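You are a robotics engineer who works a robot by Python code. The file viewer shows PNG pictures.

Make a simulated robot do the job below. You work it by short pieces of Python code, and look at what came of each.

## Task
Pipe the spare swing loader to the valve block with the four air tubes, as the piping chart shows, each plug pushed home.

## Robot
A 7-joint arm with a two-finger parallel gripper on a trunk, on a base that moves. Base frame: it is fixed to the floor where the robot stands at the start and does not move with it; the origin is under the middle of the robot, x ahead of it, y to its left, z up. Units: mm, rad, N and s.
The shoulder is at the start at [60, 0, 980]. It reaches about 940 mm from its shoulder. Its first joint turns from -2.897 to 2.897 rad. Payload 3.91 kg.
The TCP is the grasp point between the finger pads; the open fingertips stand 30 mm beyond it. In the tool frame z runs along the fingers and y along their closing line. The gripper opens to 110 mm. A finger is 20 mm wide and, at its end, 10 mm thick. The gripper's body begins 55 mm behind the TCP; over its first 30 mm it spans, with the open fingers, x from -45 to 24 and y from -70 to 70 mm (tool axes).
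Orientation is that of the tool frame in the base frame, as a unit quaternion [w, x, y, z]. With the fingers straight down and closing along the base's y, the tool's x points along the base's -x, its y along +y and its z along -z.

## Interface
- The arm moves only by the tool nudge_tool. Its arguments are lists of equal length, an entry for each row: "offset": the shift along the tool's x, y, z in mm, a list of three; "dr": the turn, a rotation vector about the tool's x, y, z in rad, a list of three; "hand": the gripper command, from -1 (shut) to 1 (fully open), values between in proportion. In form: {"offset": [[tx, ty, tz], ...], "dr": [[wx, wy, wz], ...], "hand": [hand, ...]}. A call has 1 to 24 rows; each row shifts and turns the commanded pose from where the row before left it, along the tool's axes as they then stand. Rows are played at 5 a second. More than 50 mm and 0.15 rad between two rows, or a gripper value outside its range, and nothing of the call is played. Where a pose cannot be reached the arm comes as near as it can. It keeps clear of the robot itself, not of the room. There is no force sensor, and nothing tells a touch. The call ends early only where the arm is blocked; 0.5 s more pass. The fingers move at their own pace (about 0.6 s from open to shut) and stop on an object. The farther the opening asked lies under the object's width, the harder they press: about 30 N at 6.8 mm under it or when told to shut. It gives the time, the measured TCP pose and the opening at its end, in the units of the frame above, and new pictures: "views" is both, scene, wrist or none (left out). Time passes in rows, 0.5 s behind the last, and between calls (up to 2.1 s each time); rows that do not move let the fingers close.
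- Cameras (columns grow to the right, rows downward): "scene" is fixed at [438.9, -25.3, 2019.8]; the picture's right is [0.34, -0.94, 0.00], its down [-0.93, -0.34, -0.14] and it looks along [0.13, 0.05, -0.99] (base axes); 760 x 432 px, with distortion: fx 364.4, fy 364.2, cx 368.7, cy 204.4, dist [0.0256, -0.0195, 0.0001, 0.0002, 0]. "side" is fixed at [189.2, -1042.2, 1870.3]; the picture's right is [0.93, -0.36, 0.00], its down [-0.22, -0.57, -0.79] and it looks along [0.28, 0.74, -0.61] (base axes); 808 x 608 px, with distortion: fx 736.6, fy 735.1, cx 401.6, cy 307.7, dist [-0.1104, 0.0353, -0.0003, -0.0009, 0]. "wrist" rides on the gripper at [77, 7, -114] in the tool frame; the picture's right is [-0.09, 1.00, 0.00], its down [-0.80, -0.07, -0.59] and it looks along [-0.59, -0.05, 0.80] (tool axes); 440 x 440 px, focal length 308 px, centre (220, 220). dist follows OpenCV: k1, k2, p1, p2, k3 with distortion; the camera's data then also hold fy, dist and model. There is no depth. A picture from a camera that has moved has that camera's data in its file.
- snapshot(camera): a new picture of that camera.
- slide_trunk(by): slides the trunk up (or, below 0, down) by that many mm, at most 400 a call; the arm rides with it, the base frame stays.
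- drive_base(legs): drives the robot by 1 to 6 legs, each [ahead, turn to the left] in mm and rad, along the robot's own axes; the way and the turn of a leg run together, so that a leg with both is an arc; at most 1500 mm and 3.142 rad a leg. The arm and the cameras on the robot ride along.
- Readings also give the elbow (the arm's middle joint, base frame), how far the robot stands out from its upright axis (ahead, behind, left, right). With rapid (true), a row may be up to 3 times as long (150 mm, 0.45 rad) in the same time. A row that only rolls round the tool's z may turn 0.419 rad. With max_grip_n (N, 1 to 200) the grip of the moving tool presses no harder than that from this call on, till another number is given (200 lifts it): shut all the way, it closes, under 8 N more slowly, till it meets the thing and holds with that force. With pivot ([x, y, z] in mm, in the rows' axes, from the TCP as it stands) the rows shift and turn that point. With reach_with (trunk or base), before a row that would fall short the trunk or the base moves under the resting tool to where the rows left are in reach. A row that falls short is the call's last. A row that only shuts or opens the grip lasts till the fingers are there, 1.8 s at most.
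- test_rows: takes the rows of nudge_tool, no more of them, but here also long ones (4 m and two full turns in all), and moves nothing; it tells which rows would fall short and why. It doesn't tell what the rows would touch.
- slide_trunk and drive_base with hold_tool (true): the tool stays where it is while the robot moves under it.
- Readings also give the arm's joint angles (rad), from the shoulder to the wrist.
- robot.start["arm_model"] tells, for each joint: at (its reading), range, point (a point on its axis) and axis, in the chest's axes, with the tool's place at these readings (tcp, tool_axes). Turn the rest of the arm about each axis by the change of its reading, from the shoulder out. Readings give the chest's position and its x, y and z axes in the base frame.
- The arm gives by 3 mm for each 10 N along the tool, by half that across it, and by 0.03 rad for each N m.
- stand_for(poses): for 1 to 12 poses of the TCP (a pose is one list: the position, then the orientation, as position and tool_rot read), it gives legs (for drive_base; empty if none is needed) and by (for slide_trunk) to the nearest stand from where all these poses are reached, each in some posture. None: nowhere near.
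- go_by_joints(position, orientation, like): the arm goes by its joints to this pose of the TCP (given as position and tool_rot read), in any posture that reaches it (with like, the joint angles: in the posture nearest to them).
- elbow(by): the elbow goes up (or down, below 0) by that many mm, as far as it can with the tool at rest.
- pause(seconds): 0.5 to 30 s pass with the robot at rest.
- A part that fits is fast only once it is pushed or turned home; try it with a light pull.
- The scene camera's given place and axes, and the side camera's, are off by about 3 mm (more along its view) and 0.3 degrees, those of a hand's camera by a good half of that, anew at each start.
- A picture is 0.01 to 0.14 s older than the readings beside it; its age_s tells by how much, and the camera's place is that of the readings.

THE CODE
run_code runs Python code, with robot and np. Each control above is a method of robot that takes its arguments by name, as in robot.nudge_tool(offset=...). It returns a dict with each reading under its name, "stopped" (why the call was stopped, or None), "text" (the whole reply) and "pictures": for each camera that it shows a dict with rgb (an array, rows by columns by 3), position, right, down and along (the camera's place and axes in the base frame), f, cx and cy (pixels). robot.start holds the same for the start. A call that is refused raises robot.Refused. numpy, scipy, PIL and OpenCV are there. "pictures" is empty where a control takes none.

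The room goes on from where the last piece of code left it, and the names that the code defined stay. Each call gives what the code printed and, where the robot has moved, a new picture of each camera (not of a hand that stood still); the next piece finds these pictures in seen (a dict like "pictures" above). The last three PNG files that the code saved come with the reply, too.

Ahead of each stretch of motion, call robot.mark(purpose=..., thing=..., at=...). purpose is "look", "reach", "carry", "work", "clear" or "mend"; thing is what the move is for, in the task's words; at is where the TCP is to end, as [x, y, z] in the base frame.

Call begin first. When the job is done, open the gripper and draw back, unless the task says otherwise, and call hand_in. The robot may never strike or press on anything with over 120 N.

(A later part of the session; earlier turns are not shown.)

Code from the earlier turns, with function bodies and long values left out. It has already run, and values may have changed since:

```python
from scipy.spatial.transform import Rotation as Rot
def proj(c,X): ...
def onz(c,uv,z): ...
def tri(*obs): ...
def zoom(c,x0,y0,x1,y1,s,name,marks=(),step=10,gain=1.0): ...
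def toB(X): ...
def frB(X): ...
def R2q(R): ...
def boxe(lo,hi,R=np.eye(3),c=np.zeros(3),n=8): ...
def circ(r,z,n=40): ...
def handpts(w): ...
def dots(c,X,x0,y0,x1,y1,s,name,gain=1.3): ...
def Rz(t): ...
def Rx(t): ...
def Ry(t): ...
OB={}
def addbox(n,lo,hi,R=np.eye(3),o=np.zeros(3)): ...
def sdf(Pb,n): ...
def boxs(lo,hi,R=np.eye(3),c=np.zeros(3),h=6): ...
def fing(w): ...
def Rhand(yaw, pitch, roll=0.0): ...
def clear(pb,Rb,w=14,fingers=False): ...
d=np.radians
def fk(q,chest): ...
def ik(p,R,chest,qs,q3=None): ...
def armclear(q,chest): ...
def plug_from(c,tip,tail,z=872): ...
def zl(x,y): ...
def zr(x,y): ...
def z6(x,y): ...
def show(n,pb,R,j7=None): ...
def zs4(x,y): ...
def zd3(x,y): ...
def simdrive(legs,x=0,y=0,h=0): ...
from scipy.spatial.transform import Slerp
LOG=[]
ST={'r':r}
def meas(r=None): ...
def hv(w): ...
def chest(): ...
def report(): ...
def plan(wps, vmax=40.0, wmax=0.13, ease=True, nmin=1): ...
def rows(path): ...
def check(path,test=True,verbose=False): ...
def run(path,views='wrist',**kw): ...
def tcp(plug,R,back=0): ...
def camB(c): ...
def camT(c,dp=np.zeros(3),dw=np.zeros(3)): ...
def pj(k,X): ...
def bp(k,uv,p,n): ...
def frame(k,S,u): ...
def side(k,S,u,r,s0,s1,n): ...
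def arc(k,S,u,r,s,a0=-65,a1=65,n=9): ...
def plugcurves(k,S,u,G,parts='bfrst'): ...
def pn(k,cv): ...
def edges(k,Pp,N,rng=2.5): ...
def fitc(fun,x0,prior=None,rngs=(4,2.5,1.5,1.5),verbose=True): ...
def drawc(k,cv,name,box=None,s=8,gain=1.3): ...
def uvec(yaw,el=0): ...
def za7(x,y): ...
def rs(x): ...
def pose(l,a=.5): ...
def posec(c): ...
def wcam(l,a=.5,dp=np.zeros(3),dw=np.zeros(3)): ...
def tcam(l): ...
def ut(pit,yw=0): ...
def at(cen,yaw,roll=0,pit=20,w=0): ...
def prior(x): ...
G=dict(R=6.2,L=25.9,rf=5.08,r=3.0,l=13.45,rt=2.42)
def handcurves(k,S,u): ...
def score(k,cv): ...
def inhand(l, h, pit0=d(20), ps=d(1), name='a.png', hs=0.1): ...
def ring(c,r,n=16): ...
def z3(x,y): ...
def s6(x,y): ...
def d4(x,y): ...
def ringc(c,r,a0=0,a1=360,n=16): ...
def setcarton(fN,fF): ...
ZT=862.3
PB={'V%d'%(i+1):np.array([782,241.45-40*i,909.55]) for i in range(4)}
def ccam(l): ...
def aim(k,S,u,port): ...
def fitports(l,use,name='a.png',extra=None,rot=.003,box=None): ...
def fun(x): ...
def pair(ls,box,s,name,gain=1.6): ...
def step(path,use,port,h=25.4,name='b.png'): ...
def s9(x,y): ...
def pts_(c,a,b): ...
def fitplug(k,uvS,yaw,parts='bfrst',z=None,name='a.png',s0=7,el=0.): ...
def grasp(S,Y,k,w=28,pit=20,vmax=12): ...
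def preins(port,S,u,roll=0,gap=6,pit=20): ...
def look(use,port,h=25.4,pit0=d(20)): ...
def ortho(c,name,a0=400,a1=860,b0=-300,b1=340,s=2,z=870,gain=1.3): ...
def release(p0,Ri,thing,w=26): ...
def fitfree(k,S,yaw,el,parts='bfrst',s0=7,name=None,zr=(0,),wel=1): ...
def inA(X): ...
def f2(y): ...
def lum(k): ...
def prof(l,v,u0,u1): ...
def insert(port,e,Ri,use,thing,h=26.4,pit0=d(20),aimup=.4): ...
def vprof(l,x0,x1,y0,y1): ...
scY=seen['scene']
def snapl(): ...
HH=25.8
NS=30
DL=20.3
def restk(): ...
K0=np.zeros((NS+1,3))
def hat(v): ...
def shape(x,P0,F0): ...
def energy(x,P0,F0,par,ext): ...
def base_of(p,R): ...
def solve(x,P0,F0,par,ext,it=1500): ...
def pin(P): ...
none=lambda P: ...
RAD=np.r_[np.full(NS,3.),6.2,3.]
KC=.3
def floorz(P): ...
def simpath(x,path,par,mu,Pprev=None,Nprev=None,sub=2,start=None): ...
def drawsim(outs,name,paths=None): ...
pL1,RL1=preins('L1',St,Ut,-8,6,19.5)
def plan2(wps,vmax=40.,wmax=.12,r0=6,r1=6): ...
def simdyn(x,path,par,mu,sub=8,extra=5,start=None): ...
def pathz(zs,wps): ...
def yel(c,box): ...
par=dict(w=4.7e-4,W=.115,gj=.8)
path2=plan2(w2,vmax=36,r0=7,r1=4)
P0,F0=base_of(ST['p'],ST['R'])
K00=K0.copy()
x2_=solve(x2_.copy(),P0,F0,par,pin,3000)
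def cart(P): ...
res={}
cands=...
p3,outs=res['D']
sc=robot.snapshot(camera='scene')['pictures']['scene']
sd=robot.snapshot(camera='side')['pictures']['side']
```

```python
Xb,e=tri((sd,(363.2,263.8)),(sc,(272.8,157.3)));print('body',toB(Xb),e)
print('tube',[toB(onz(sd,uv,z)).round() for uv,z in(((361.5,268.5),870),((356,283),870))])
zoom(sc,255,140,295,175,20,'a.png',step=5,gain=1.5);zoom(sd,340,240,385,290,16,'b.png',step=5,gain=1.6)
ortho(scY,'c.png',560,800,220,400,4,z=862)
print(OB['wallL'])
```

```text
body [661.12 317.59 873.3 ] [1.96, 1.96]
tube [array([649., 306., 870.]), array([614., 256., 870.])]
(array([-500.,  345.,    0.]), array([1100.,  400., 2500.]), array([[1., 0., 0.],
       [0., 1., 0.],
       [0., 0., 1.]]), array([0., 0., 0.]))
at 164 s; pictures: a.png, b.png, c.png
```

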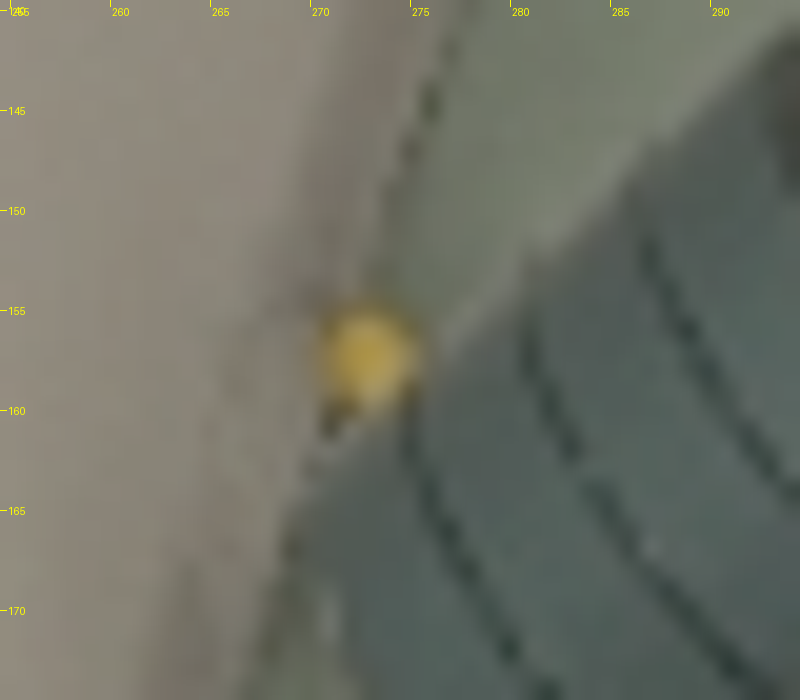

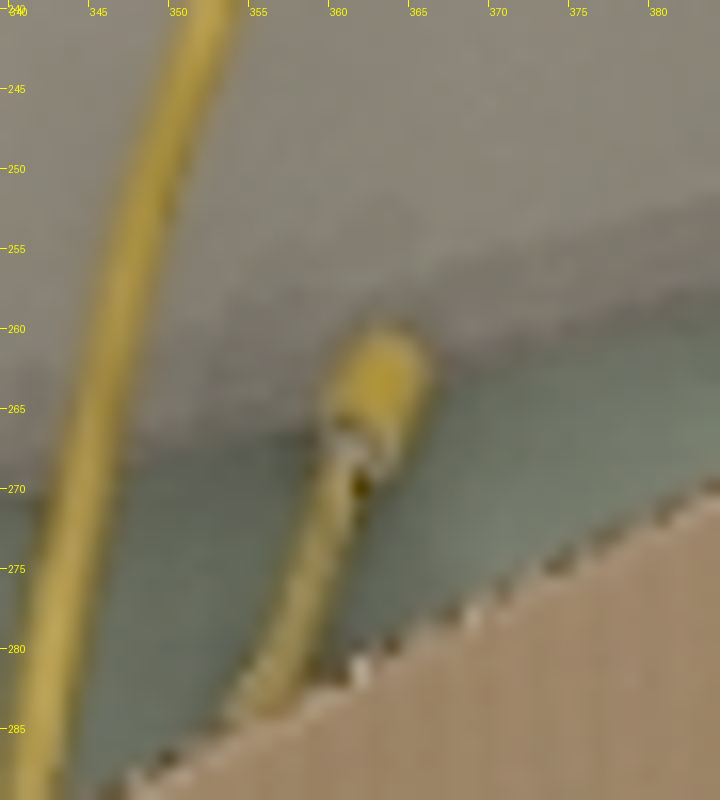

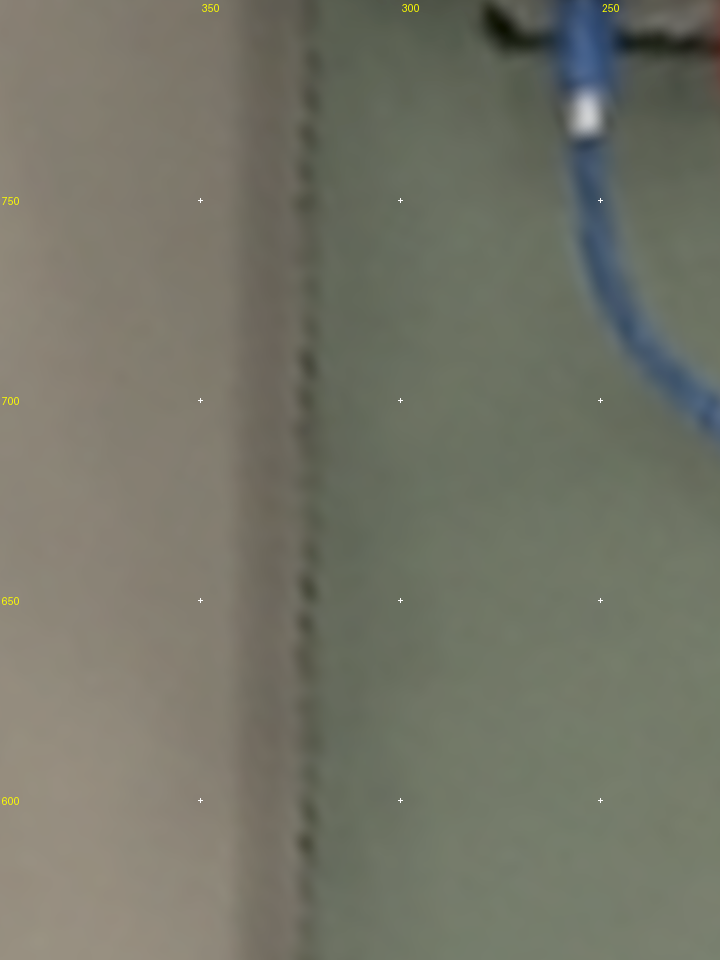

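```python
def simdyn(x,path,par,mu,sub=8,extra=5,start=None,mut=None):
    out=[];pp,Rp=start if start else (ST['p'],ST['R']);dt=.2/sub;MU=np.r_[np.full(NS,mu if mut is None else mut),mu,mu]
    Pprev,_=shape(x,*base_of(pp,Rp));N=np.zeros(NS+2);N[-1]=.1;V=np.zeros_like(Pprev)
    m=np.r_[np.full(NS+1,par['w']*DL),0.];m[-2]=m[-2]/2+par['W']*.55;m[-1]=par['W']*.45;km=(m/9810/dt**2)[:,None]
    for p,R,_ in list(path)+[path[-1]]*extra:
        for s in range(1,sub+1):
            pi=pp+(p-pp)*s/sub;Ri_=Slerp([0,1],Rot.from_matrix([Rp,R]))(s/sub).as_matrix();P0,F0=base_of(pi,Ri_)
            fz=floorz(Pprev);fz=np.minimum(fz,np.maximum(Pprev[:,2]+3,ZT+RAD));fz[-2:]=ZT+RAD[-2:];Pt=Pprev+V*dt
            def ext(P):
                pen=np.maximum(fz-P[:,2],0);g=km*(P-Pt);E=.5*(g*(P-Pt)).sum();g[:,2]-=KC*pen;dx=P[:,:2]-Pprev[:,:2];n=np.sqrt((dx*dx).sum(1)+.0025)
                pw=np.maximum(P[:,1]-338,0);g[:,1]+=KC*pw
                g[:,:2]+=(MU*N/n)[:,None]*dx;return E+.5*KC*(pen@pen+pw@pw)+(MU*N)@n,g
            x=solve(x,P0,F0,par,ext,150);P,_=shape(x,P0,F0);N=.4*N+.6*KC*np.maximum(fz-P[:,2],0);V=(P-Pprev)/dt;Pprev=P
        pp,Rp=p,R;out.append(P)
    return x,out
st2=(path2[-1][0],path2[-1][1]);X8={}
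for mu in(.05,.1,.15,.2):
    X8[mu],o=simdyn(x2_,p3[:8],par,mu,sub=5,extra=5,start=st2);P=o[-1];print(mu,'tip',P[-1].round(),'rear',P[-2].round(),'apex',P[15].round(),'leg1 px',proj(sd,frB(P[9])).round())
```

```text
0.05 tip [624. 338. 865.] rear [607. 295. 868.] apex [492.  28. 942.] leg1 px [347. 270.]
0.1 tip [627. 327. 865.] rear [608. 284. 868.] apex [487.  21. 945.] leg1 px [347. 271.]
0.15 tip [634. 320. 865.] rear [614. 278. 868.] apex [484.  20. 947.] leg1 px [347. 271.]
0.2 tip [642. 314. 865.] rear [620. 273. 868.] apex [481.  20. 947.] leg1 px [346. 271.]
at 164 s; pictures: none, as the robot has not moved
```

```python
P0,F0=base_of(ST['p'],ST['R']);tipo=np.array([673,337,866.]);obs_sd=np.array([(380,203.3),(370,211.5),(361,223),(354.5,235),(349.5,250),(345.5,265),(343,280),(341,290),(359.5,274),(357.5,280),(355.5,283.5)])
def pin2(P):
    g=np.zeros_like(P);dd=P[-1]-tipo;g[-1]=.02*dd;pen=np.maximum(ZT+RAD-P[:,2],0);g[:,2]-=KC*pen;return .01*dd@dd+.5*KC*pen@pen,g
XS={}
for tw in(-7,20,45,70):
    K0[:]=K00;K0[:14,0]=d(tw)/14
    x=solve(X8[.2].copy(),P0,F0,par,pin2,3000);P,_=shape(x,P0,F0);XS[tw]=x
    U=proj(sd,frB(np.vstack([np.linspace(P[i],P[i+1],10) for i in range(NS+1)])));er=np.linalg.norm(obs_sd[:,None]-U[None],axis=2).min(1)
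    print(tw,'apex',P[15].round(),'rear',P[-2].round(),'react',(-.02*(P[-1]-tipo)).round(3),'N',(KC*np.maximum(ZT+RAD-P[:,2],0)).sum().round(3),er.round(1),'apex scene px',proj(sc,frB(P[15])).round())
```

```text
-7 apex [493.  49. 937.] rear [648. 297. 868.] react [0.01 0.01 0.02] N 0.121 [1.2 1.9 1.7 0.6 0.5 1.9 2.5 3.4 2.3 2.4 3.1] apex scene px [337. 228.]
20 apex [487.  54. 938.] rear [649. 296. 868.] react [0.   0.01 0.02] N 0.12 [1.2 1.9 1.9 1.  0.6 0.5 0.4 0.7 2.9 3.2 4. ] apex scene px [335. 229.]
45 apex [483.  59. 940.] rear [650. 295. 868.] react [0.   0.01 0.02] N 0.119 [1.2 2.  2.1 1.4 1.2 0.8 1.7 2.  3.4 3.9 4.8] apex scene px [333. 230.]
70 apex [478.  64. 941.] rear [651. 295. 868.] react [0.   0.02 0.02] N 0.118 [1.2 2.  2.2 1.8 1.9 2.  3.5 4.4 3.8 4.5 5.5] apex scene px [331. 231.]
at 164 s; pictures: none, as the robot has not moved
```

```python
K0[:]=K00;K0[:14,0]=d(20)/14;x3_=XS[20]
cands={'D':[at([625,34,1120],-20,-8,19.5),at([678,16,978],-8,-10,19.5)],
'F':[at([622,5,1185],-20,-10,20),at([630,-15,1130],-16,-18,19.5),at([668,-8,1030],-10,-18,19.5),at([695,0,965],-5,-14,19.5)],
'G':[at([610,0,1200],-14,-10,20),at([610,-35,1175],-6,-22,19.5),at([635,-28,1110],-4,-24,19.5),at([672,-10,1030],-2,-20,19.5),at([698,0,965],0,-14,19.5)]}
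for n,w3 in cands.items():
    p4=plan2(w3+[at([724,5,922],0,-10,19.5),(pL1,RL1,0)],vmax=26,r0=2,r1=5);check(p4,test=False);outs=[]
    for mu,mut in((.1,.1),(.2,.2),(.35,.35),(.15,.5)):
        _,o=simdyn(x3_,p4,par,mu,sub=4,extra=2,mut=mut);outs.append(o);u=o[-1][-1]-o[-1][-2]
        print(n,mu,mut,'carton %.0f'%min(cart(P) for P in o),'end tip',o[-1][-1].round(),'yaw %.0f'%np.degrees(np.arctan2(u[1],u[0])),'apex',o[-1][15].round(),'min a %.0f'%min(P[:,0].min() for P in o))
    res[n]=(p4,outs)
```

```text
15 rows; hand (np.float64(27.2), 'flaps') 11 arm (51, 'lid') q end [-0.41  0.83  0.14  1.71 -0.85  0.48  1.12]
D 0.1 0.1 carton 72 end tip [657. 273. 866.] yaw 55 apex [435.  10. 865.] min a 388
D 0.2 0.2 carton 72 end tip [658. 306. 866.] yaw 56 apex [437.  42. 865.] min a 395
D 0.35 0.35 carton 72 end tip [666. 318. 866.] yaw 54 apex [439.  59. 865.] min a 413
D 0.15 0.5 carton 73 end tip [664. 300. 866.] yaw 52 apex [436.  40. 865.] min a 418
17 rows; hand (np.float64(25.2), 'flaps') 12 arm (51, 'lid') q end [-0.39  0.83  0.16  1.71 -0.87  0.49  1.13]
F 0.1 0.1 carton 54 end tip [653. 240. 865.] yaw 54 apex [437. -28. 865.] min a 398
F 0.2 0.2 carton 54 end tip [649. 258. 866.] yaw 55 apex [435. -12. 866.] min a 399
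F 0.35 0.35 carton 54 end tip [662. 298. 866.] yaw 54 apex [436.  37. 865.] min a 412
F 0.15 0.5 carton 54 end tip [647. 237. 866.] yaw 52 apex [438. -37. 866.] min a 415
19 rows; hand (np.float64(23.2), 'flaps') 13 arm (50, 'lid') q end [-0.39  0.83  0.16  1.71 -0.87  0.49  1.13]
G 0.1 0.1 carton 21 end tip [653. 211. 865.] yaw 54 apex [445. -63. 865.] min a 406
G 0.2 0.2 carton 33 end tip [629. 211. 865.] yaw 58 apex [451. -83. 866.] min a 410
G 0.35 0.35 carton 46 end tip [632. 228. 865.] yaw 56 apex [443. -60. 866.] min a 411
G 0.15 0.5 carton 13 end tip [625. 196. 865.] yaw 60 apex [ 459. -104.  865.] min a 436
at 164 s; pictures: none, as the robot has not moved
```

```python
St,Ut=inhand(LOG[-1],HH,pit0=d(19.5),ps=d(2),name=None)
pL1,RL1=preins('L1',St,Ut,-10,6,19.5)
w3=[at([620,3,1187],-19,-10,20),at([628,-19,1135],-14,-19,19.5),at([668,-9,1030],-9,-19,19.5),at([695,0,965],-4,-15,19.5),at([722,5,922],0,-11,19.5),(pL1,RL1,0)]
p4=plan2(w3,vmax=26,r0=2,r1=5);check(p4,test=False)
r=run(p4);l=LOG[-1];l['m']=posec(l['c'])
St,Ut=inhand(l,HH,pit0=d(19.5),ps=d(2),name=None)
zoom(l['c'],60,100,380,280,4,'a.png',step=20,gain=1.6)
```

```text
rms 0.34 med 0.26
in hand S [-17.73   0.02  30.37] h 25.79 pitch,yaw [14.49 -0.71] tip px [222.24 221.06]
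17 rows; hand (np.float64(26.1), 'flaps') 12 arm (54, 'lid') q end [-0.42  0.84  0.14  1.69 -0.88  0.52  1.14]
t 167.7 stopped None TCP(b) [736.22   7.89 930.8 ] err [ 0.46 -1.25  0.41] rot err [-0.23 -0.17  0.16] w 11.7 q [-0.4   0.84  0.17  1.7  -0.92  0.53  1.17] chest z 1160.6 arm (53, 'lid')
rms 0.36 med 0.21
in hand S [-17.39  -0.11  29.95] h 25.80 pitch,yaw [13.44  0.84] tip px [222.62 221.32]
at 168 s; pictures: scene, wrist, side, a.png
```

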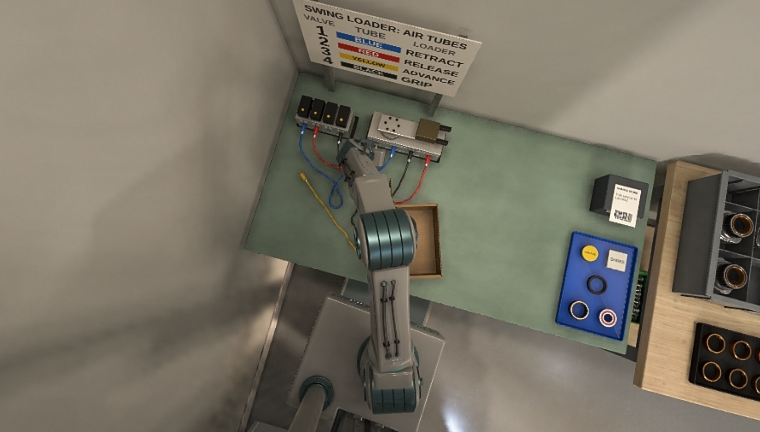

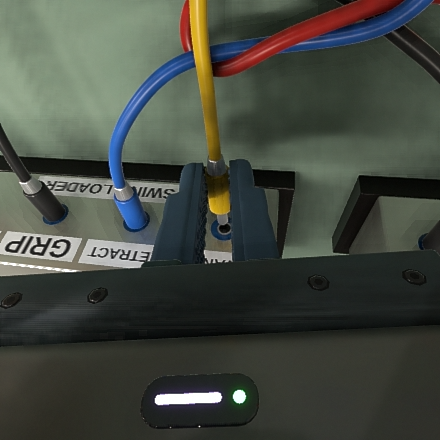

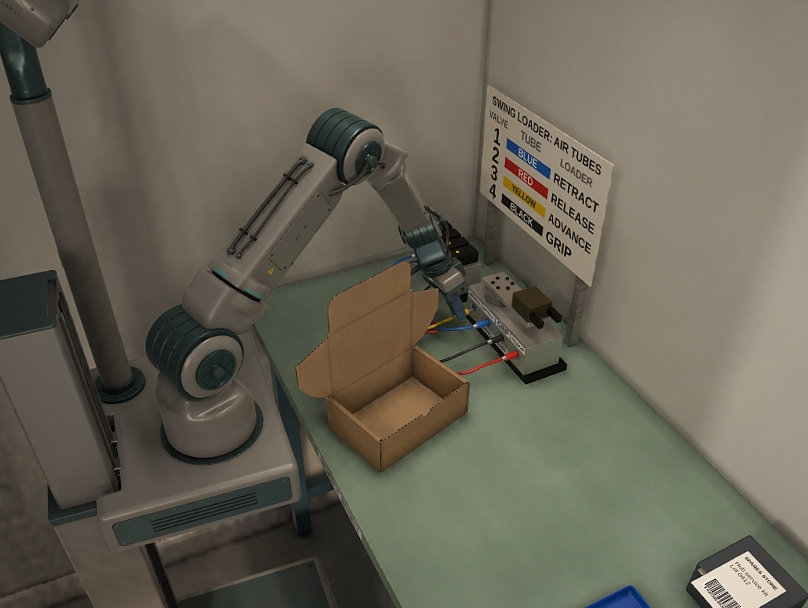

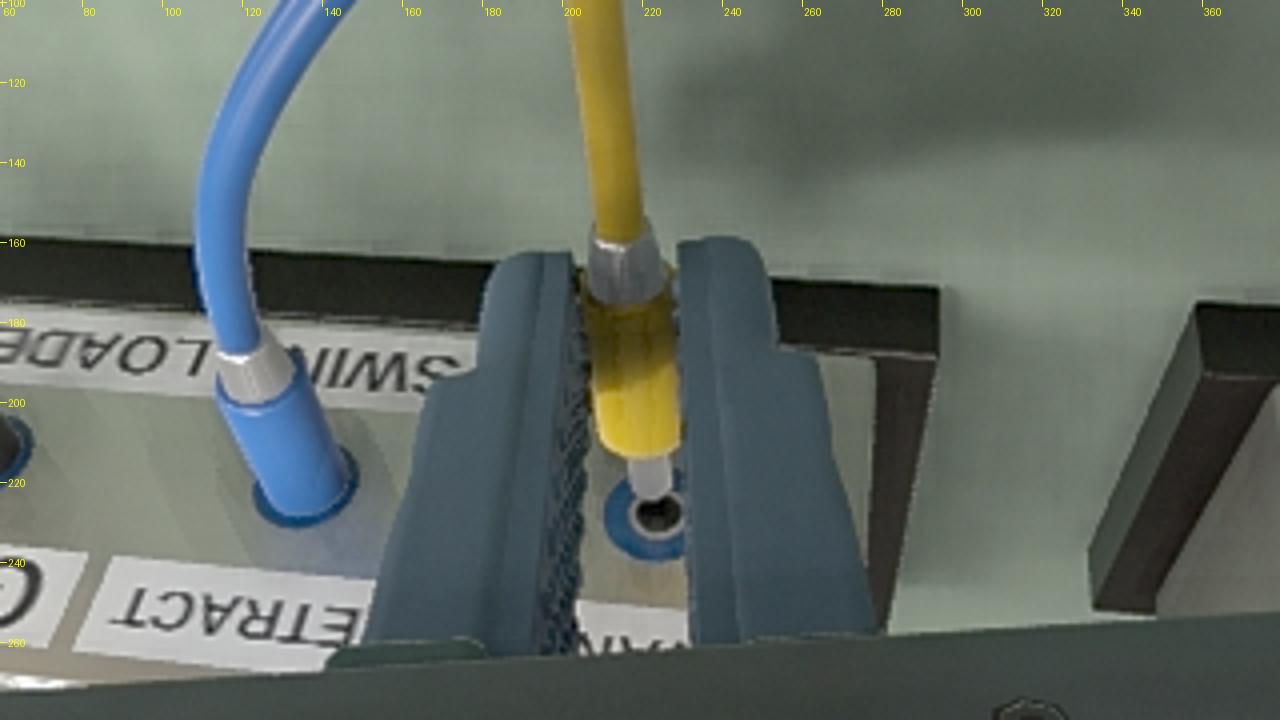

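```python
UL1=[('L1',60,175),('L2',20,160)]
St,Ut=inhand(l,HH,pit0=d(13.5),ps=d(2),name='c.png')
k=fitports(l,UL1,name='a.png',box=(110,190,260,260));e=aim(k,St,Ut,'L1')
pit=np.degrees(np.arcsin(Ut[2]));print(pit)
pn,Ri=preins('L1',St,Ut,-10,3.5,pit)
dp=k['p']-ST['p'];print(dp)
pn=pn-dp*[1,.5,1];print(pn-ST['p'],clear(pn+[16,0,0],Ri,14,True))
r=run(plan([(pn,Ri,0)],vmax=3,wmax=.05));l=LOG[-1];l['m']=posec(l['c'])
St,Ut=inhand(l,HH,pit0=d(13.5),ps=d(2),name=None)
k=fitports(l,UL1,name='b.png',box=(110,190,260,260));e=aim(k,St,Ut,'L1')
```

```text
rms 0.2 med 0.11
in hand S [-16.91   0.03  29.38] h 25.72 pitch,yaw [12.21 -0.05] tip px [222.44 221.65]
rms 0.11 med 0.07
hand shift [ 0.46 -1.02 -1.28] turn [-0.24 -0.08  0.25] | read [-0.07 -1.11  0.31] [-0.2  -0.13  0.17]
tip-port [-6.64 -0.57 -0.06] axis yaw,elev [1.5  7.27]
12.209627351409141
[ 0.46 -1.02 -1.28]
[6.09 0.97 4.86] (np.float64(8.5), 'loader')
t 168.9 stopped None TCP(b) [744.06  10.3  934.5 ] err [ 2.22  0.19 -0.74] rot err [ 0.1  -0.04 -0.02] w 11.7 q [-0.29  0.89  0.3   1.57 -0.77  0.71  0.96] chest z 1160.6 arm (60, 'lid')
Traceback (most recent call last):
  File "code126", line 9, in <module>
    St,Ut=inhand(l,HH,pit0=d(13.5),ps=d(2),name=None)
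          ~~~~~~^^^^^^^^^^^^^^^^^^^^^^^^^^^^^^^^^^^^^
  File "code22", line 13, in inhand
    s=max(np.arange(9,24,.25),key=lambda s:score(k,handcurves(k,c0+s*ut(pit0),ut(pit0))))
  File "code22", line 13, in <lambda>
    s=max(np.arange(9,24,.25),key=lambda s:score(k,handcurves(k,c0+s*ut(pit0),ut(pit0))))
                                           ~~~~~^^^^^^^^^^^^^^^^^^^^^^^^^^^^^^^^^^^^^^^^
  File "code22", line 8, in score
    Pp,N=pn(k,cv);f=lambda X:np.stack([map_coordinates(k['f'][...,ch],[X[:,1],X[:,0]],order=1,mode='nearest') for ch in range(3)],-1)
         ~~^^^^^^
TypeError: 'numpy.ndarray' object is not callable
at 169 s; pictures: scene, wrist, side, c.png, a.png
```

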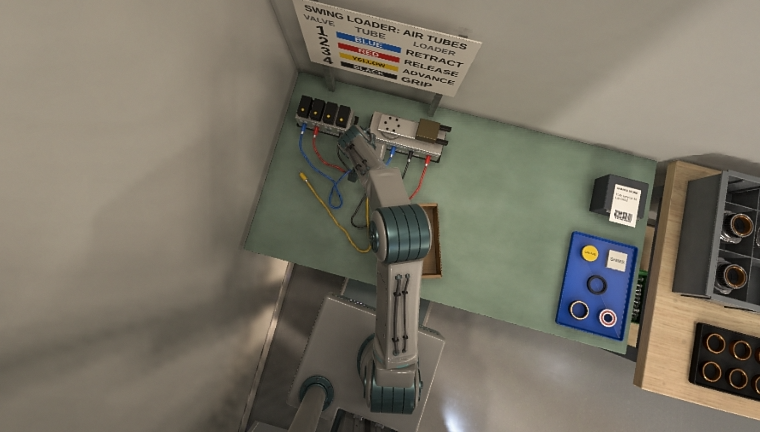

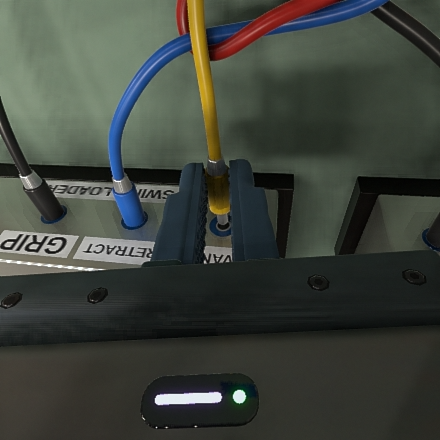

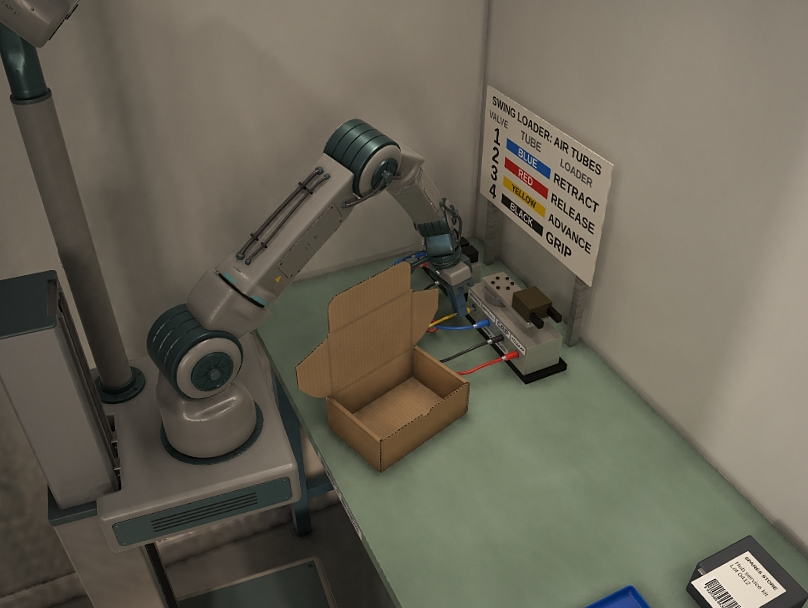

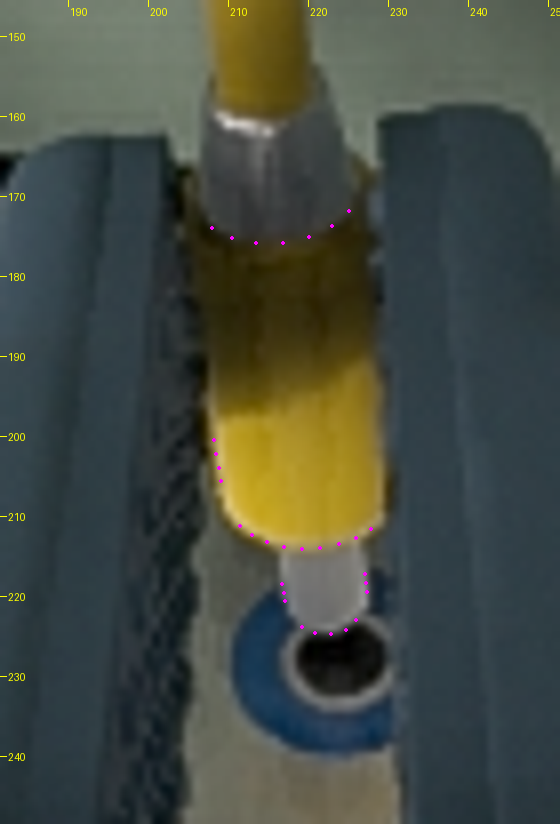

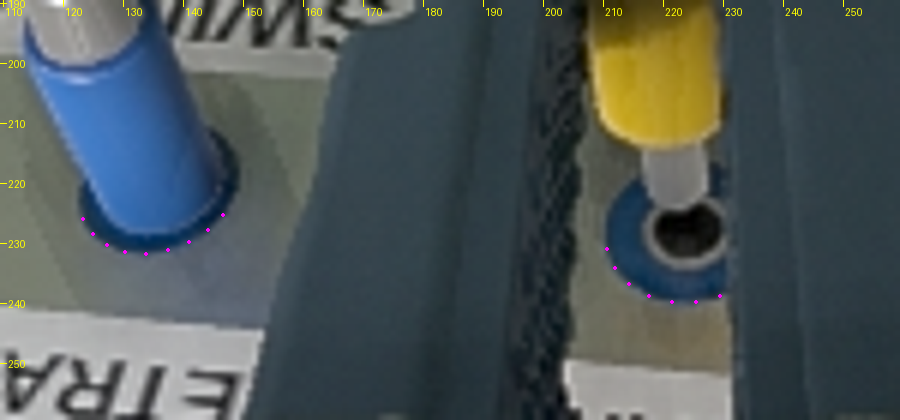

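```python
import linecache,re
for key,v in list(linecache.cache.items()):
    if key.startswith('code') and len(v)>2:
        src=''.join(v[2]);m_=re.search(r'^def pn\(.*?(?=^\S)',src[:]+'\nX',re.S|re.M) if 'def pn(' in src else None
        if m_ and 'linecache' not in src:
            i=src.index('def pn(');j=re.search(r'\n(?=\S)',src[i:]).start();pnsrc=src[i:i+j];print(key);print(pnsrc)
exec(pnsrc)
St,Ut=inhand(l,HH,pit0=d(12.3),ps=d(2),name='c.png')
k=fitports(l,UL1,name='b.png',box=(110,190,260,260));e=aim(k,St,Ut,'L1')
```

```text
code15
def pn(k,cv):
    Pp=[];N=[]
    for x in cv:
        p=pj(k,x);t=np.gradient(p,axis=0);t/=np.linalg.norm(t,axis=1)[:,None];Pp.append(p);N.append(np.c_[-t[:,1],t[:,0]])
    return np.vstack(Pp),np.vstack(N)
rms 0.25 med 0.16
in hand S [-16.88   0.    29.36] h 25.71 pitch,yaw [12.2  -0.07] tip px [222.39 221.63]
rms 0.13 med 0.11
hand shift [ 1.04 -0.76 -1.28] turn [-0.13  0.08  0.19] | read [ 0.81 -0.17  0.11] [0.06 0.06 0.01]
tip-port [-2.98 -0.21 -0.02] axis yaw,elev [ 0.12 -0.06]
at 169 s; pictures: c.png, b.png
```

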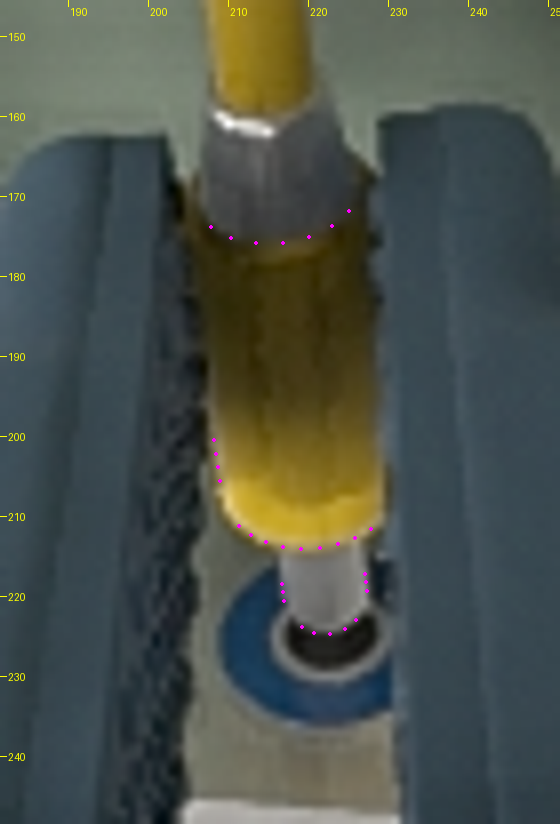

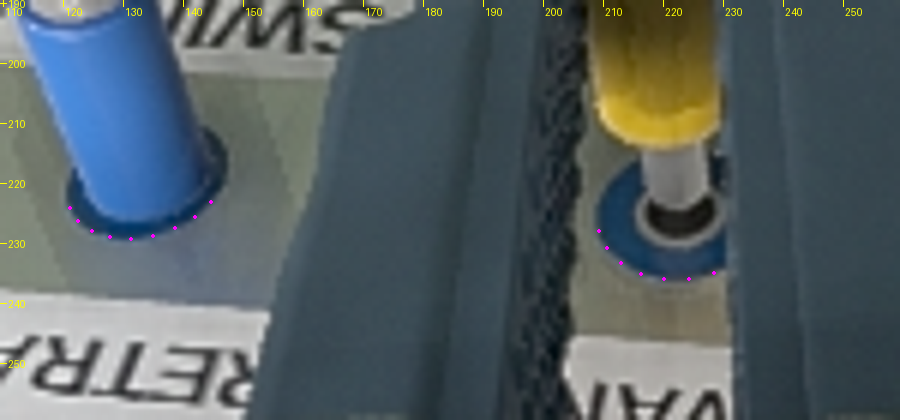

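```python
cl=clear(ST['p']-e+[14,0,0],Ri,14,False);print(cl,{n:OB[n][:2] for n in('swing','head','loader')})
if cl[0]>5:
    p0,okk=insert('L1',e,Ri,[('L2',20,160),('L3',20,160),('L1',60,130)],"yellow tube's plug into ADVANCE",h=HH,pit0=d(12.2),aimup=.3);print(okk)
    zoom(LOG[-1]['c'],60,100,380,280,4,'a.png',step=20,gain=1.6)
```

```text
(np.float64(27.7), 'swing') {'swing': (array([ 798., -164.,  945.]), array([851.,   9., 982.])), 'head': (array([ 798., -165.,  975.]), array([ 851., -104., 1017.])), 'loader': (array([ 782.5, -195. ,  862.3]), array([864. ,  35.5, 946. ]))}
t 169.8 stopped None TCP(b) [748.02  10.75 934.3 ] err [-3.81  0.37 -1.26] rot err [-0.1   0.54 -0.1 ] w 11.7 q [-0.29  0.91  0.31  1.54 -0.76  0.73  0.94] chest z 1159.5 arm (57, 'lid')
rms 0.42 med 0.29
in hand S [-16.57  -0.28  28.38] h 25.72 pitch,yaw [ 9.12 -0.67] tip px [221.66 223.19]
rms 0.14 med 0.1
hand shift [-3.71 -0.52 -1.28] turn [-0.19  0.59  0.04] | read [-4.31  0.22 -0.4 ] [-0.1   0.54 -0.11]
   >>> shoulder-port [-11.94   0.06   1.05]
NOT STARTED
False
at 170 s; pictures: scene, wrist, side, a.png
```

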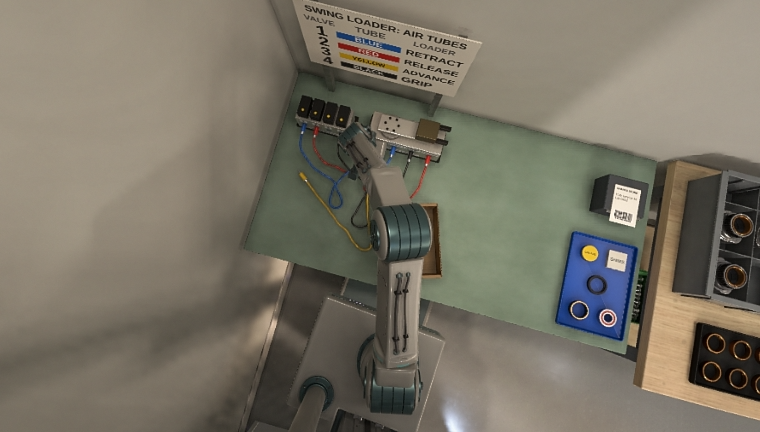

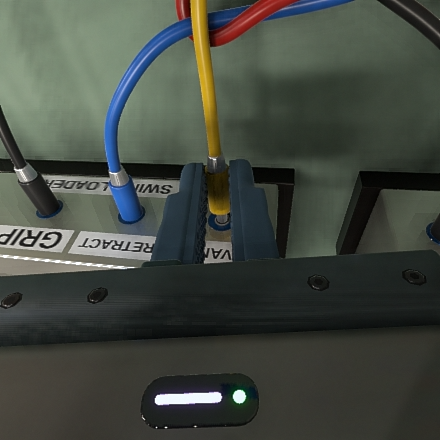

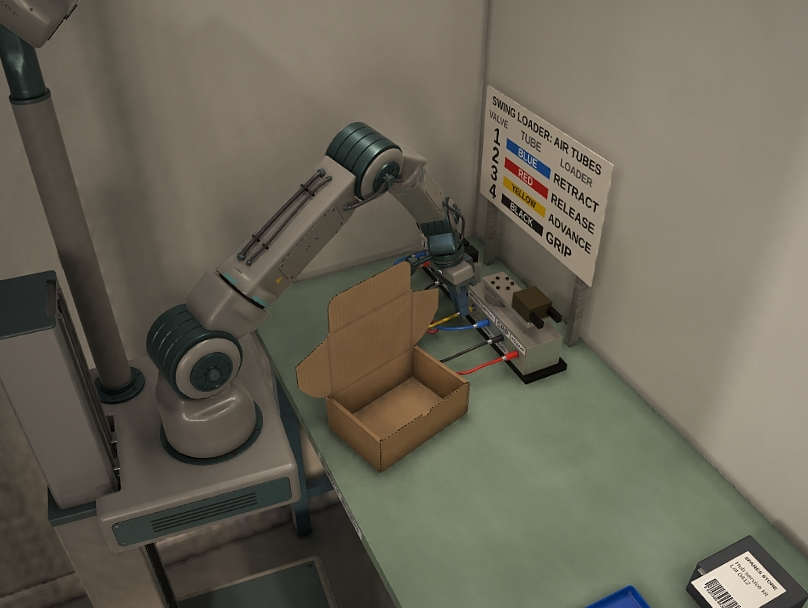

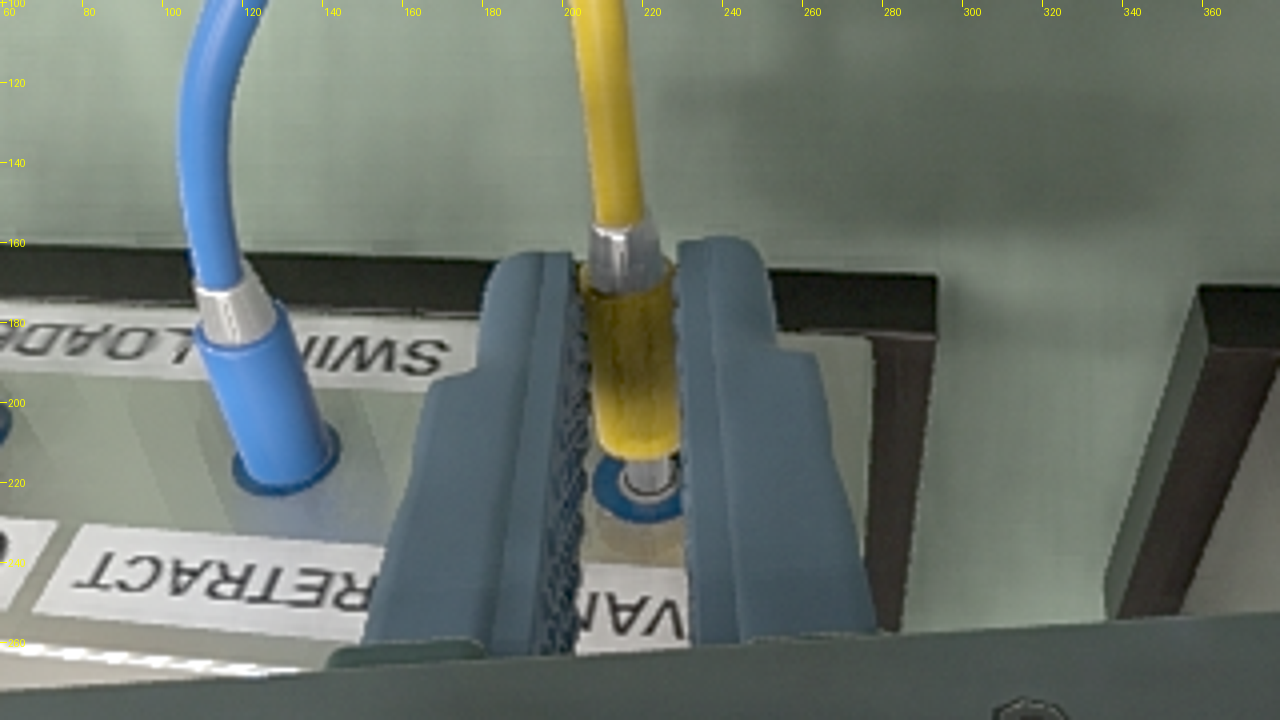

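```python
l=LOG[-1];pair(LOG[-2:],(198,150,238,240),10,'a.png',gain=1.8)
k=fitports(l,[('L2',20,160),('L3',20,160),('L1',60,200)],name=None)
for h in(25,25.8,26.6,27.4,28.2):
    S_,u_=inhand(l,h,pit0=d(9),ps=d(4),hs=.02,name=None);Sw=k['p']+k['R']@S_-PB['L1'];uw=k['R']@u_
    print('    shoulder-port',Sw,'at face',(Sw-uw*Sw[0]/uw[0]),'elev %.1f'%np.degrees(np.arcsin(uw[2])))
```

```text
rms 0.16 med 0.09
hand shift [-3.55 -0.6  -1.38] turn [-0.2   0.59  0.01] | read [-4.31  0.22 -0.4 ] [-0.1   0.54 -0.11]
rms 0.52 med 0.26
in hand S [-15.88  -0.21  27.47] h 25.00 pitch,yaw [ 8.86 -1.05] tip px [221.53 223.28]
    shoulder-port [-12.63   0.17   1.67] at face [0.   0.08 2.31] elev 2.9
rms 0.54 med 0.25
in hand S [-16.44  -0.27  28.25] h 25.80 pitch,yaw [ 8.47 -1.02] tip px [221.51 223.36]
    shoulder-port [-11.93  -0.     1.05] at face [ 0.   -0.07  1.73] elev 3.3
rms 0.51 med 0.39
in hand S [-17.11  -0.36  29.16] h 26.60 pitch,yaw [ 8.51 -0.74] tip px [221.57 223.3 ]
    shoulder-port [-11.1   -0.22   0.31] at face [ 0.   -0.23  0.93] elev 3.2
rms 0.54 med 0.4
in hand S [-17.67  -0.42  29.93] h 27.40 pitch,yaw [ 8.16 -0.65] tip px [221.57 223.37]
    shoulder-port [-10.39  -0.4   -0.31] at face [ 0.   -0.38  0.33] elev 3.5
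rms 0.56 med 0.37
in hand S [-18.23  -0.49  30.69] h 28.20 pitch,yaw [ 7.79 -0.48] tip px [221.61 223.47]
    shoulder-port [-9.68 -0.57 -0.92] at face [ 0.   -0.52 -0.27] elev 3.8
at 170 s; pictures: a.png
```

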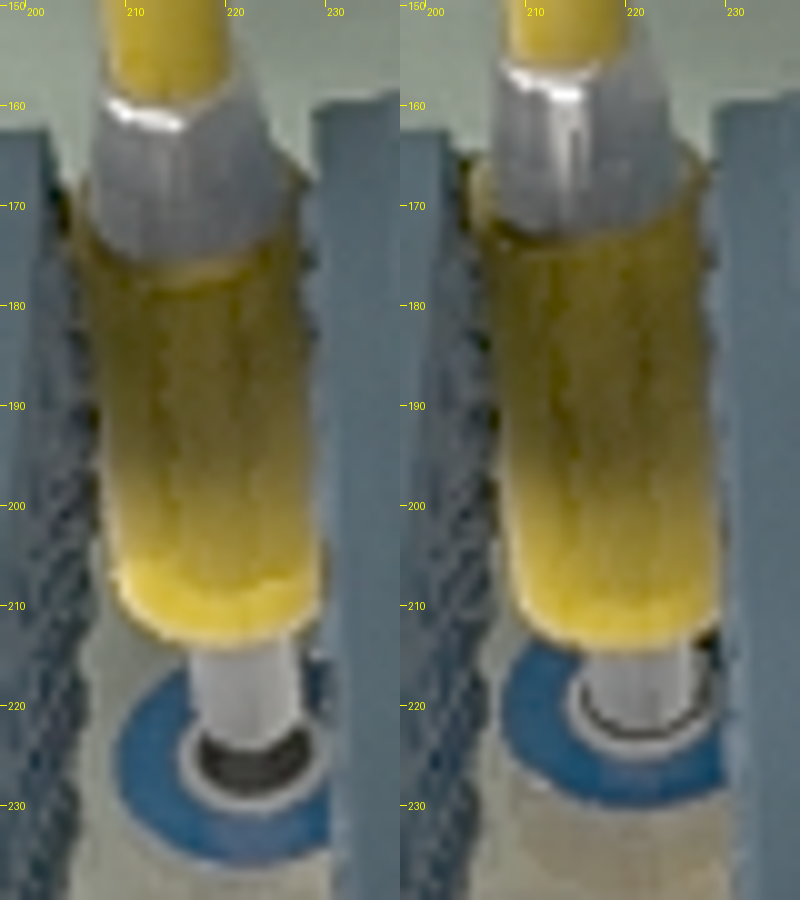

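```python
HH=27.7;St,Ut=inhand(l,HH,pit0=d(8.5),ps=d(2),hs=.02,name=None);St[1]=-.1;Ut=ut(d(8.3))
p0,Ri=preins('L1',St,Ut,-10,0,8.5);p0=p0-[1.0,-.6,-1.3]
up=Ri@[0,0,-1];up[0]=0;up/=np.linalg.norm(up);print(p0+[5.5,0,0]-ST['p'],clear(p0+[14,0,0],Ri,14,False))
UL1b=[('L2',20,160),('L3',20,160)]
run(plan([(p0+[6,0,0],Ri,0)],vmax=3,wmax=.035,ease=False)+[(p0+[s,0,0]-z*up,Ri,0) for s,z in((8.5,.1),(11,.2),(13.5,.4))])
e1=look(UL1b,'L1',HH,d(8.5));zoom(LOG[-1]['c'],198,150,238,240,10,'a.png',gain=1.8)
```

```text
rms 0.6 med 0.3
in hand S [-17.75  -0.49  30.03] h 27.70 pitch,yaw [ 7.48 -1.21] tip px [221.24 223.6 ]
[-0.77  0.26  1.54] (np.float64(26.2), 'swing')
t 171.1 stopped None TCP(b) [753.72  10.54 937.  ] err [-5.33 -0.03  0.29] rot err [-0.38  0.78  0.06] w 11.7 q [-0.26  0.95  0.35  1.45 -0.7   0.84  0.85] chest z 1158.9 arm (49, 'lid')
rms 0.61 med 0.4
in hand S [-17.98  -0.17  30.34] h 27.61 pitch,yaw [8.63 2.67] tip px [223.37 223.09]
rms 0.14 med 0.09
hand shift [-4.86 -0.56 -0.63] turn [-0.26  0.86  0.22] | read [-5.54  0.23  0.05] [-0.31  0.82  0.13]
   >>> shoulder-port [-5.93 -0.19 -0.34]
at 171 s; pictures: scene, wrist, side, a.png
```

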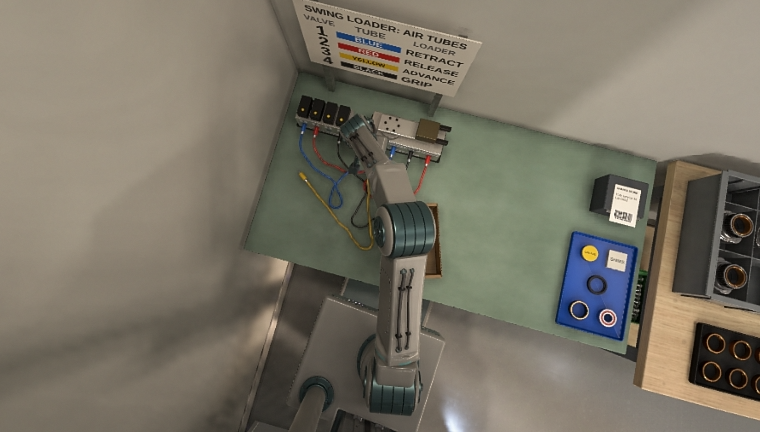

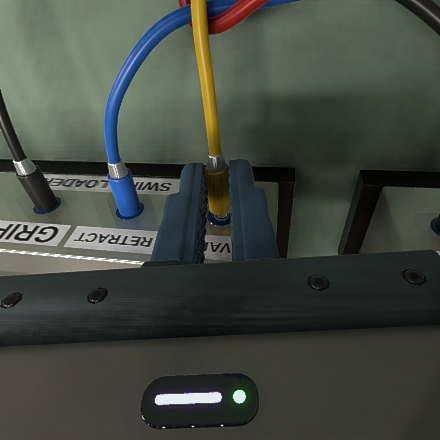

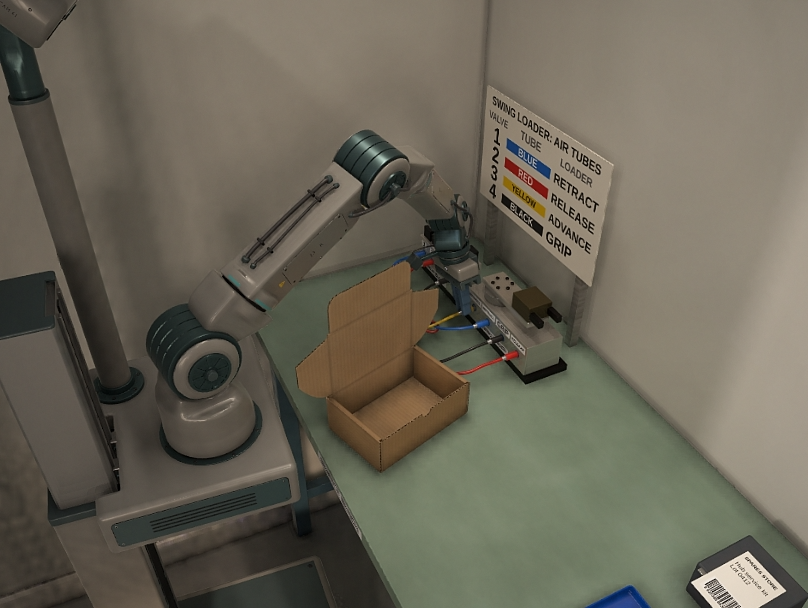

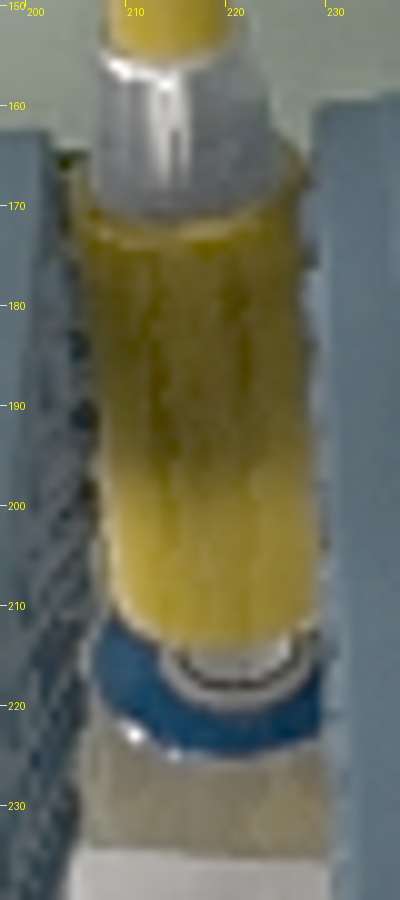

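```python
l=LOG[-1];k=fitports(l,[('L2',20,160),('L3',20,160),('L1',60,170)],name=None)
def inhand2(l,h,pit0):
    kk=tcam(l);c0=np.array([0,0,h])
    def cv(S,u):
        v,w,D=frame(kk,S,u);sg=1 if w[1]>0 else -1
        return arc(kk,S,u,G['R'],0,-58*sg,35*sg,9)+arc(kk,S,u,G['rf'],-G['L'],-55,55,7)
    _,s,pt_=max((score(kk,cv(c0+s*ut(pt_),ut(pt_))),s,pt_) for s in np.arange(10,22,.25) for pt_ in pit0+d(np.arange(-6,6.1,.5)))
    x=fitc(lambda x:[(kk,cv(c0+[0,x[2],0]+x[0]*ut(x[1]),ut(x[1])))],[s,pt_,0],rngs=(1,1),verbose=False)
    return c0+[0,x[2],0]+x[0]*ut(x[1]),ut(x[1]),x
for i in(-3,-2,-1):
  for h in(27,27.7,28.4):
    S_,u_,x=inhand2(LOG[i],h,d(8));print(i,h,S_,'s %.1f pitch %.1f'%(x[0],np.degrees(x[1])),end=' ')
    if i==-1:
        Sw=k['p']+k['R']@S_-PB['L1'];uw=k['R']@u_;print('shoulder-port',Sw,'at face',(Sw-uw*Sw[0]/uw[0]),'elev %.1f'%np.degrees(np.arcsin(uw[2])),end='')
    print()
```

```text
rms 0.16 med 0.12
hand shift [-4.61 -0.71 -0.86] turn [-0.29  0.85  0.18] | read [-5.54  0.23  0.05] [-0.31  0.82  0.13]
-3 27 [-17.92   0.05  30.5 ] s 18.3 pitch 11.0 
-3 27.7 [-18.44   0.    31.18] s 18.8 pitch 10.7 
-3 28.4 [-18.95  -0.04  31.85] s 19.3 pitch 10.3 
-2 27 [-17.51   0.12  28.81] s 17.6 pitch 5.9 
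-2 27.7 [-17.99   0.08  29.42] s 18.1 pitch 5.5 
-2 28.4 [-18.46   0.04  30.03] s 18.5 pitch 5.0 
-1 27 [-17.26  -0.03  28.24] s 17.3 pitch 4.1 shoulder-port [-6.67  0.11  1.37] at face [0.   0.23 1.77] elev 3.5
-1 27.7 [-17.72  -0.07  28.84] s 17.8 pitch 3.7 shoulder-port [-6.13 -0.02  0.85] at face [0.   0.09 1.27] elev 3.9
-1 28.4 [-18.26   0.1   29.38] s 18.3 pitch 3.1 shoulder-port [-5.53  0.07  0.36] at face [0.   0.18 0.79] elev 4.5
at 171 s; pictures: none, as the robot has not moved
```

```python
p0=p0+1.5*up;HH=28.4
run([(p0+[s,0,0]-z*up,Ri,0) for s,z in ((14.5,.4),(17,.6),(19.5,.8),(21.7,.9),(23.5,1))])
def look2(use,port,h,pit0):
    l=LOG[-1];l['m']=posec(l['c']);k=fitports(l,use,name=None);S_,u_,x=inhand2(l,h,pit0);Sw=k['p']+k['R']@S_-PB[port];uw=k['R']@u_
    print('   s %.1f pitch %.1f'%(x[0],np.degrees(x[1])),'shoulder-port',Sw,'elev %.1f'%np.degrees(np.arcsin(uw[2])));return Sw
e2=look2(UL1b,'L1',HH,d(6));pair(LOG[-2:],(198,150,238,240),10,'a.png',gain=1.8)
a=vprof(LOG[-1],216,222,206,224);print(np.c_[np.arange(206,224),a.round()].T.astype(int))
```

```text
t 172.4 stopped None TCP(b) [759.7   11.21 938.2 ] err [-9.35  0.48  0.61] rot err [-0.34  1.47 -0.  ] w 11.7 q [-0.26  0.97  0.36  1.41 -0.68  0.87  0.83] chest z 1159.6 arm (47, 'lid')
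rms 0.14 med 0.09
hand shift [-9.02 -0.53 -0.82] turn [-0.32  1.51  0.15] | read [-9.73 -0.39  0.33] [-0.31  1.47 -0.04]
   s 17.9 pitch 3.6 shoulder-port [-0.64  0.15  0.87] elev 3.3
[[206 207 208 209 210 211 212 213 214 215 216 217 218 219 220 221 222 223]
 [ 86  89  91  92  90  89  89  83  43  14  15  28  61  63  62  62  62  63]
 [ 68  70  71  72  70  70  70  67  35  13  16  26  55  53  52  52  51  52]
 [ 12  12  12  12   9   8  13  24  13   9  17  22  39  28  24  24  24  26]]
at 172 s; pictures: scene, wrist, side, a.png
```

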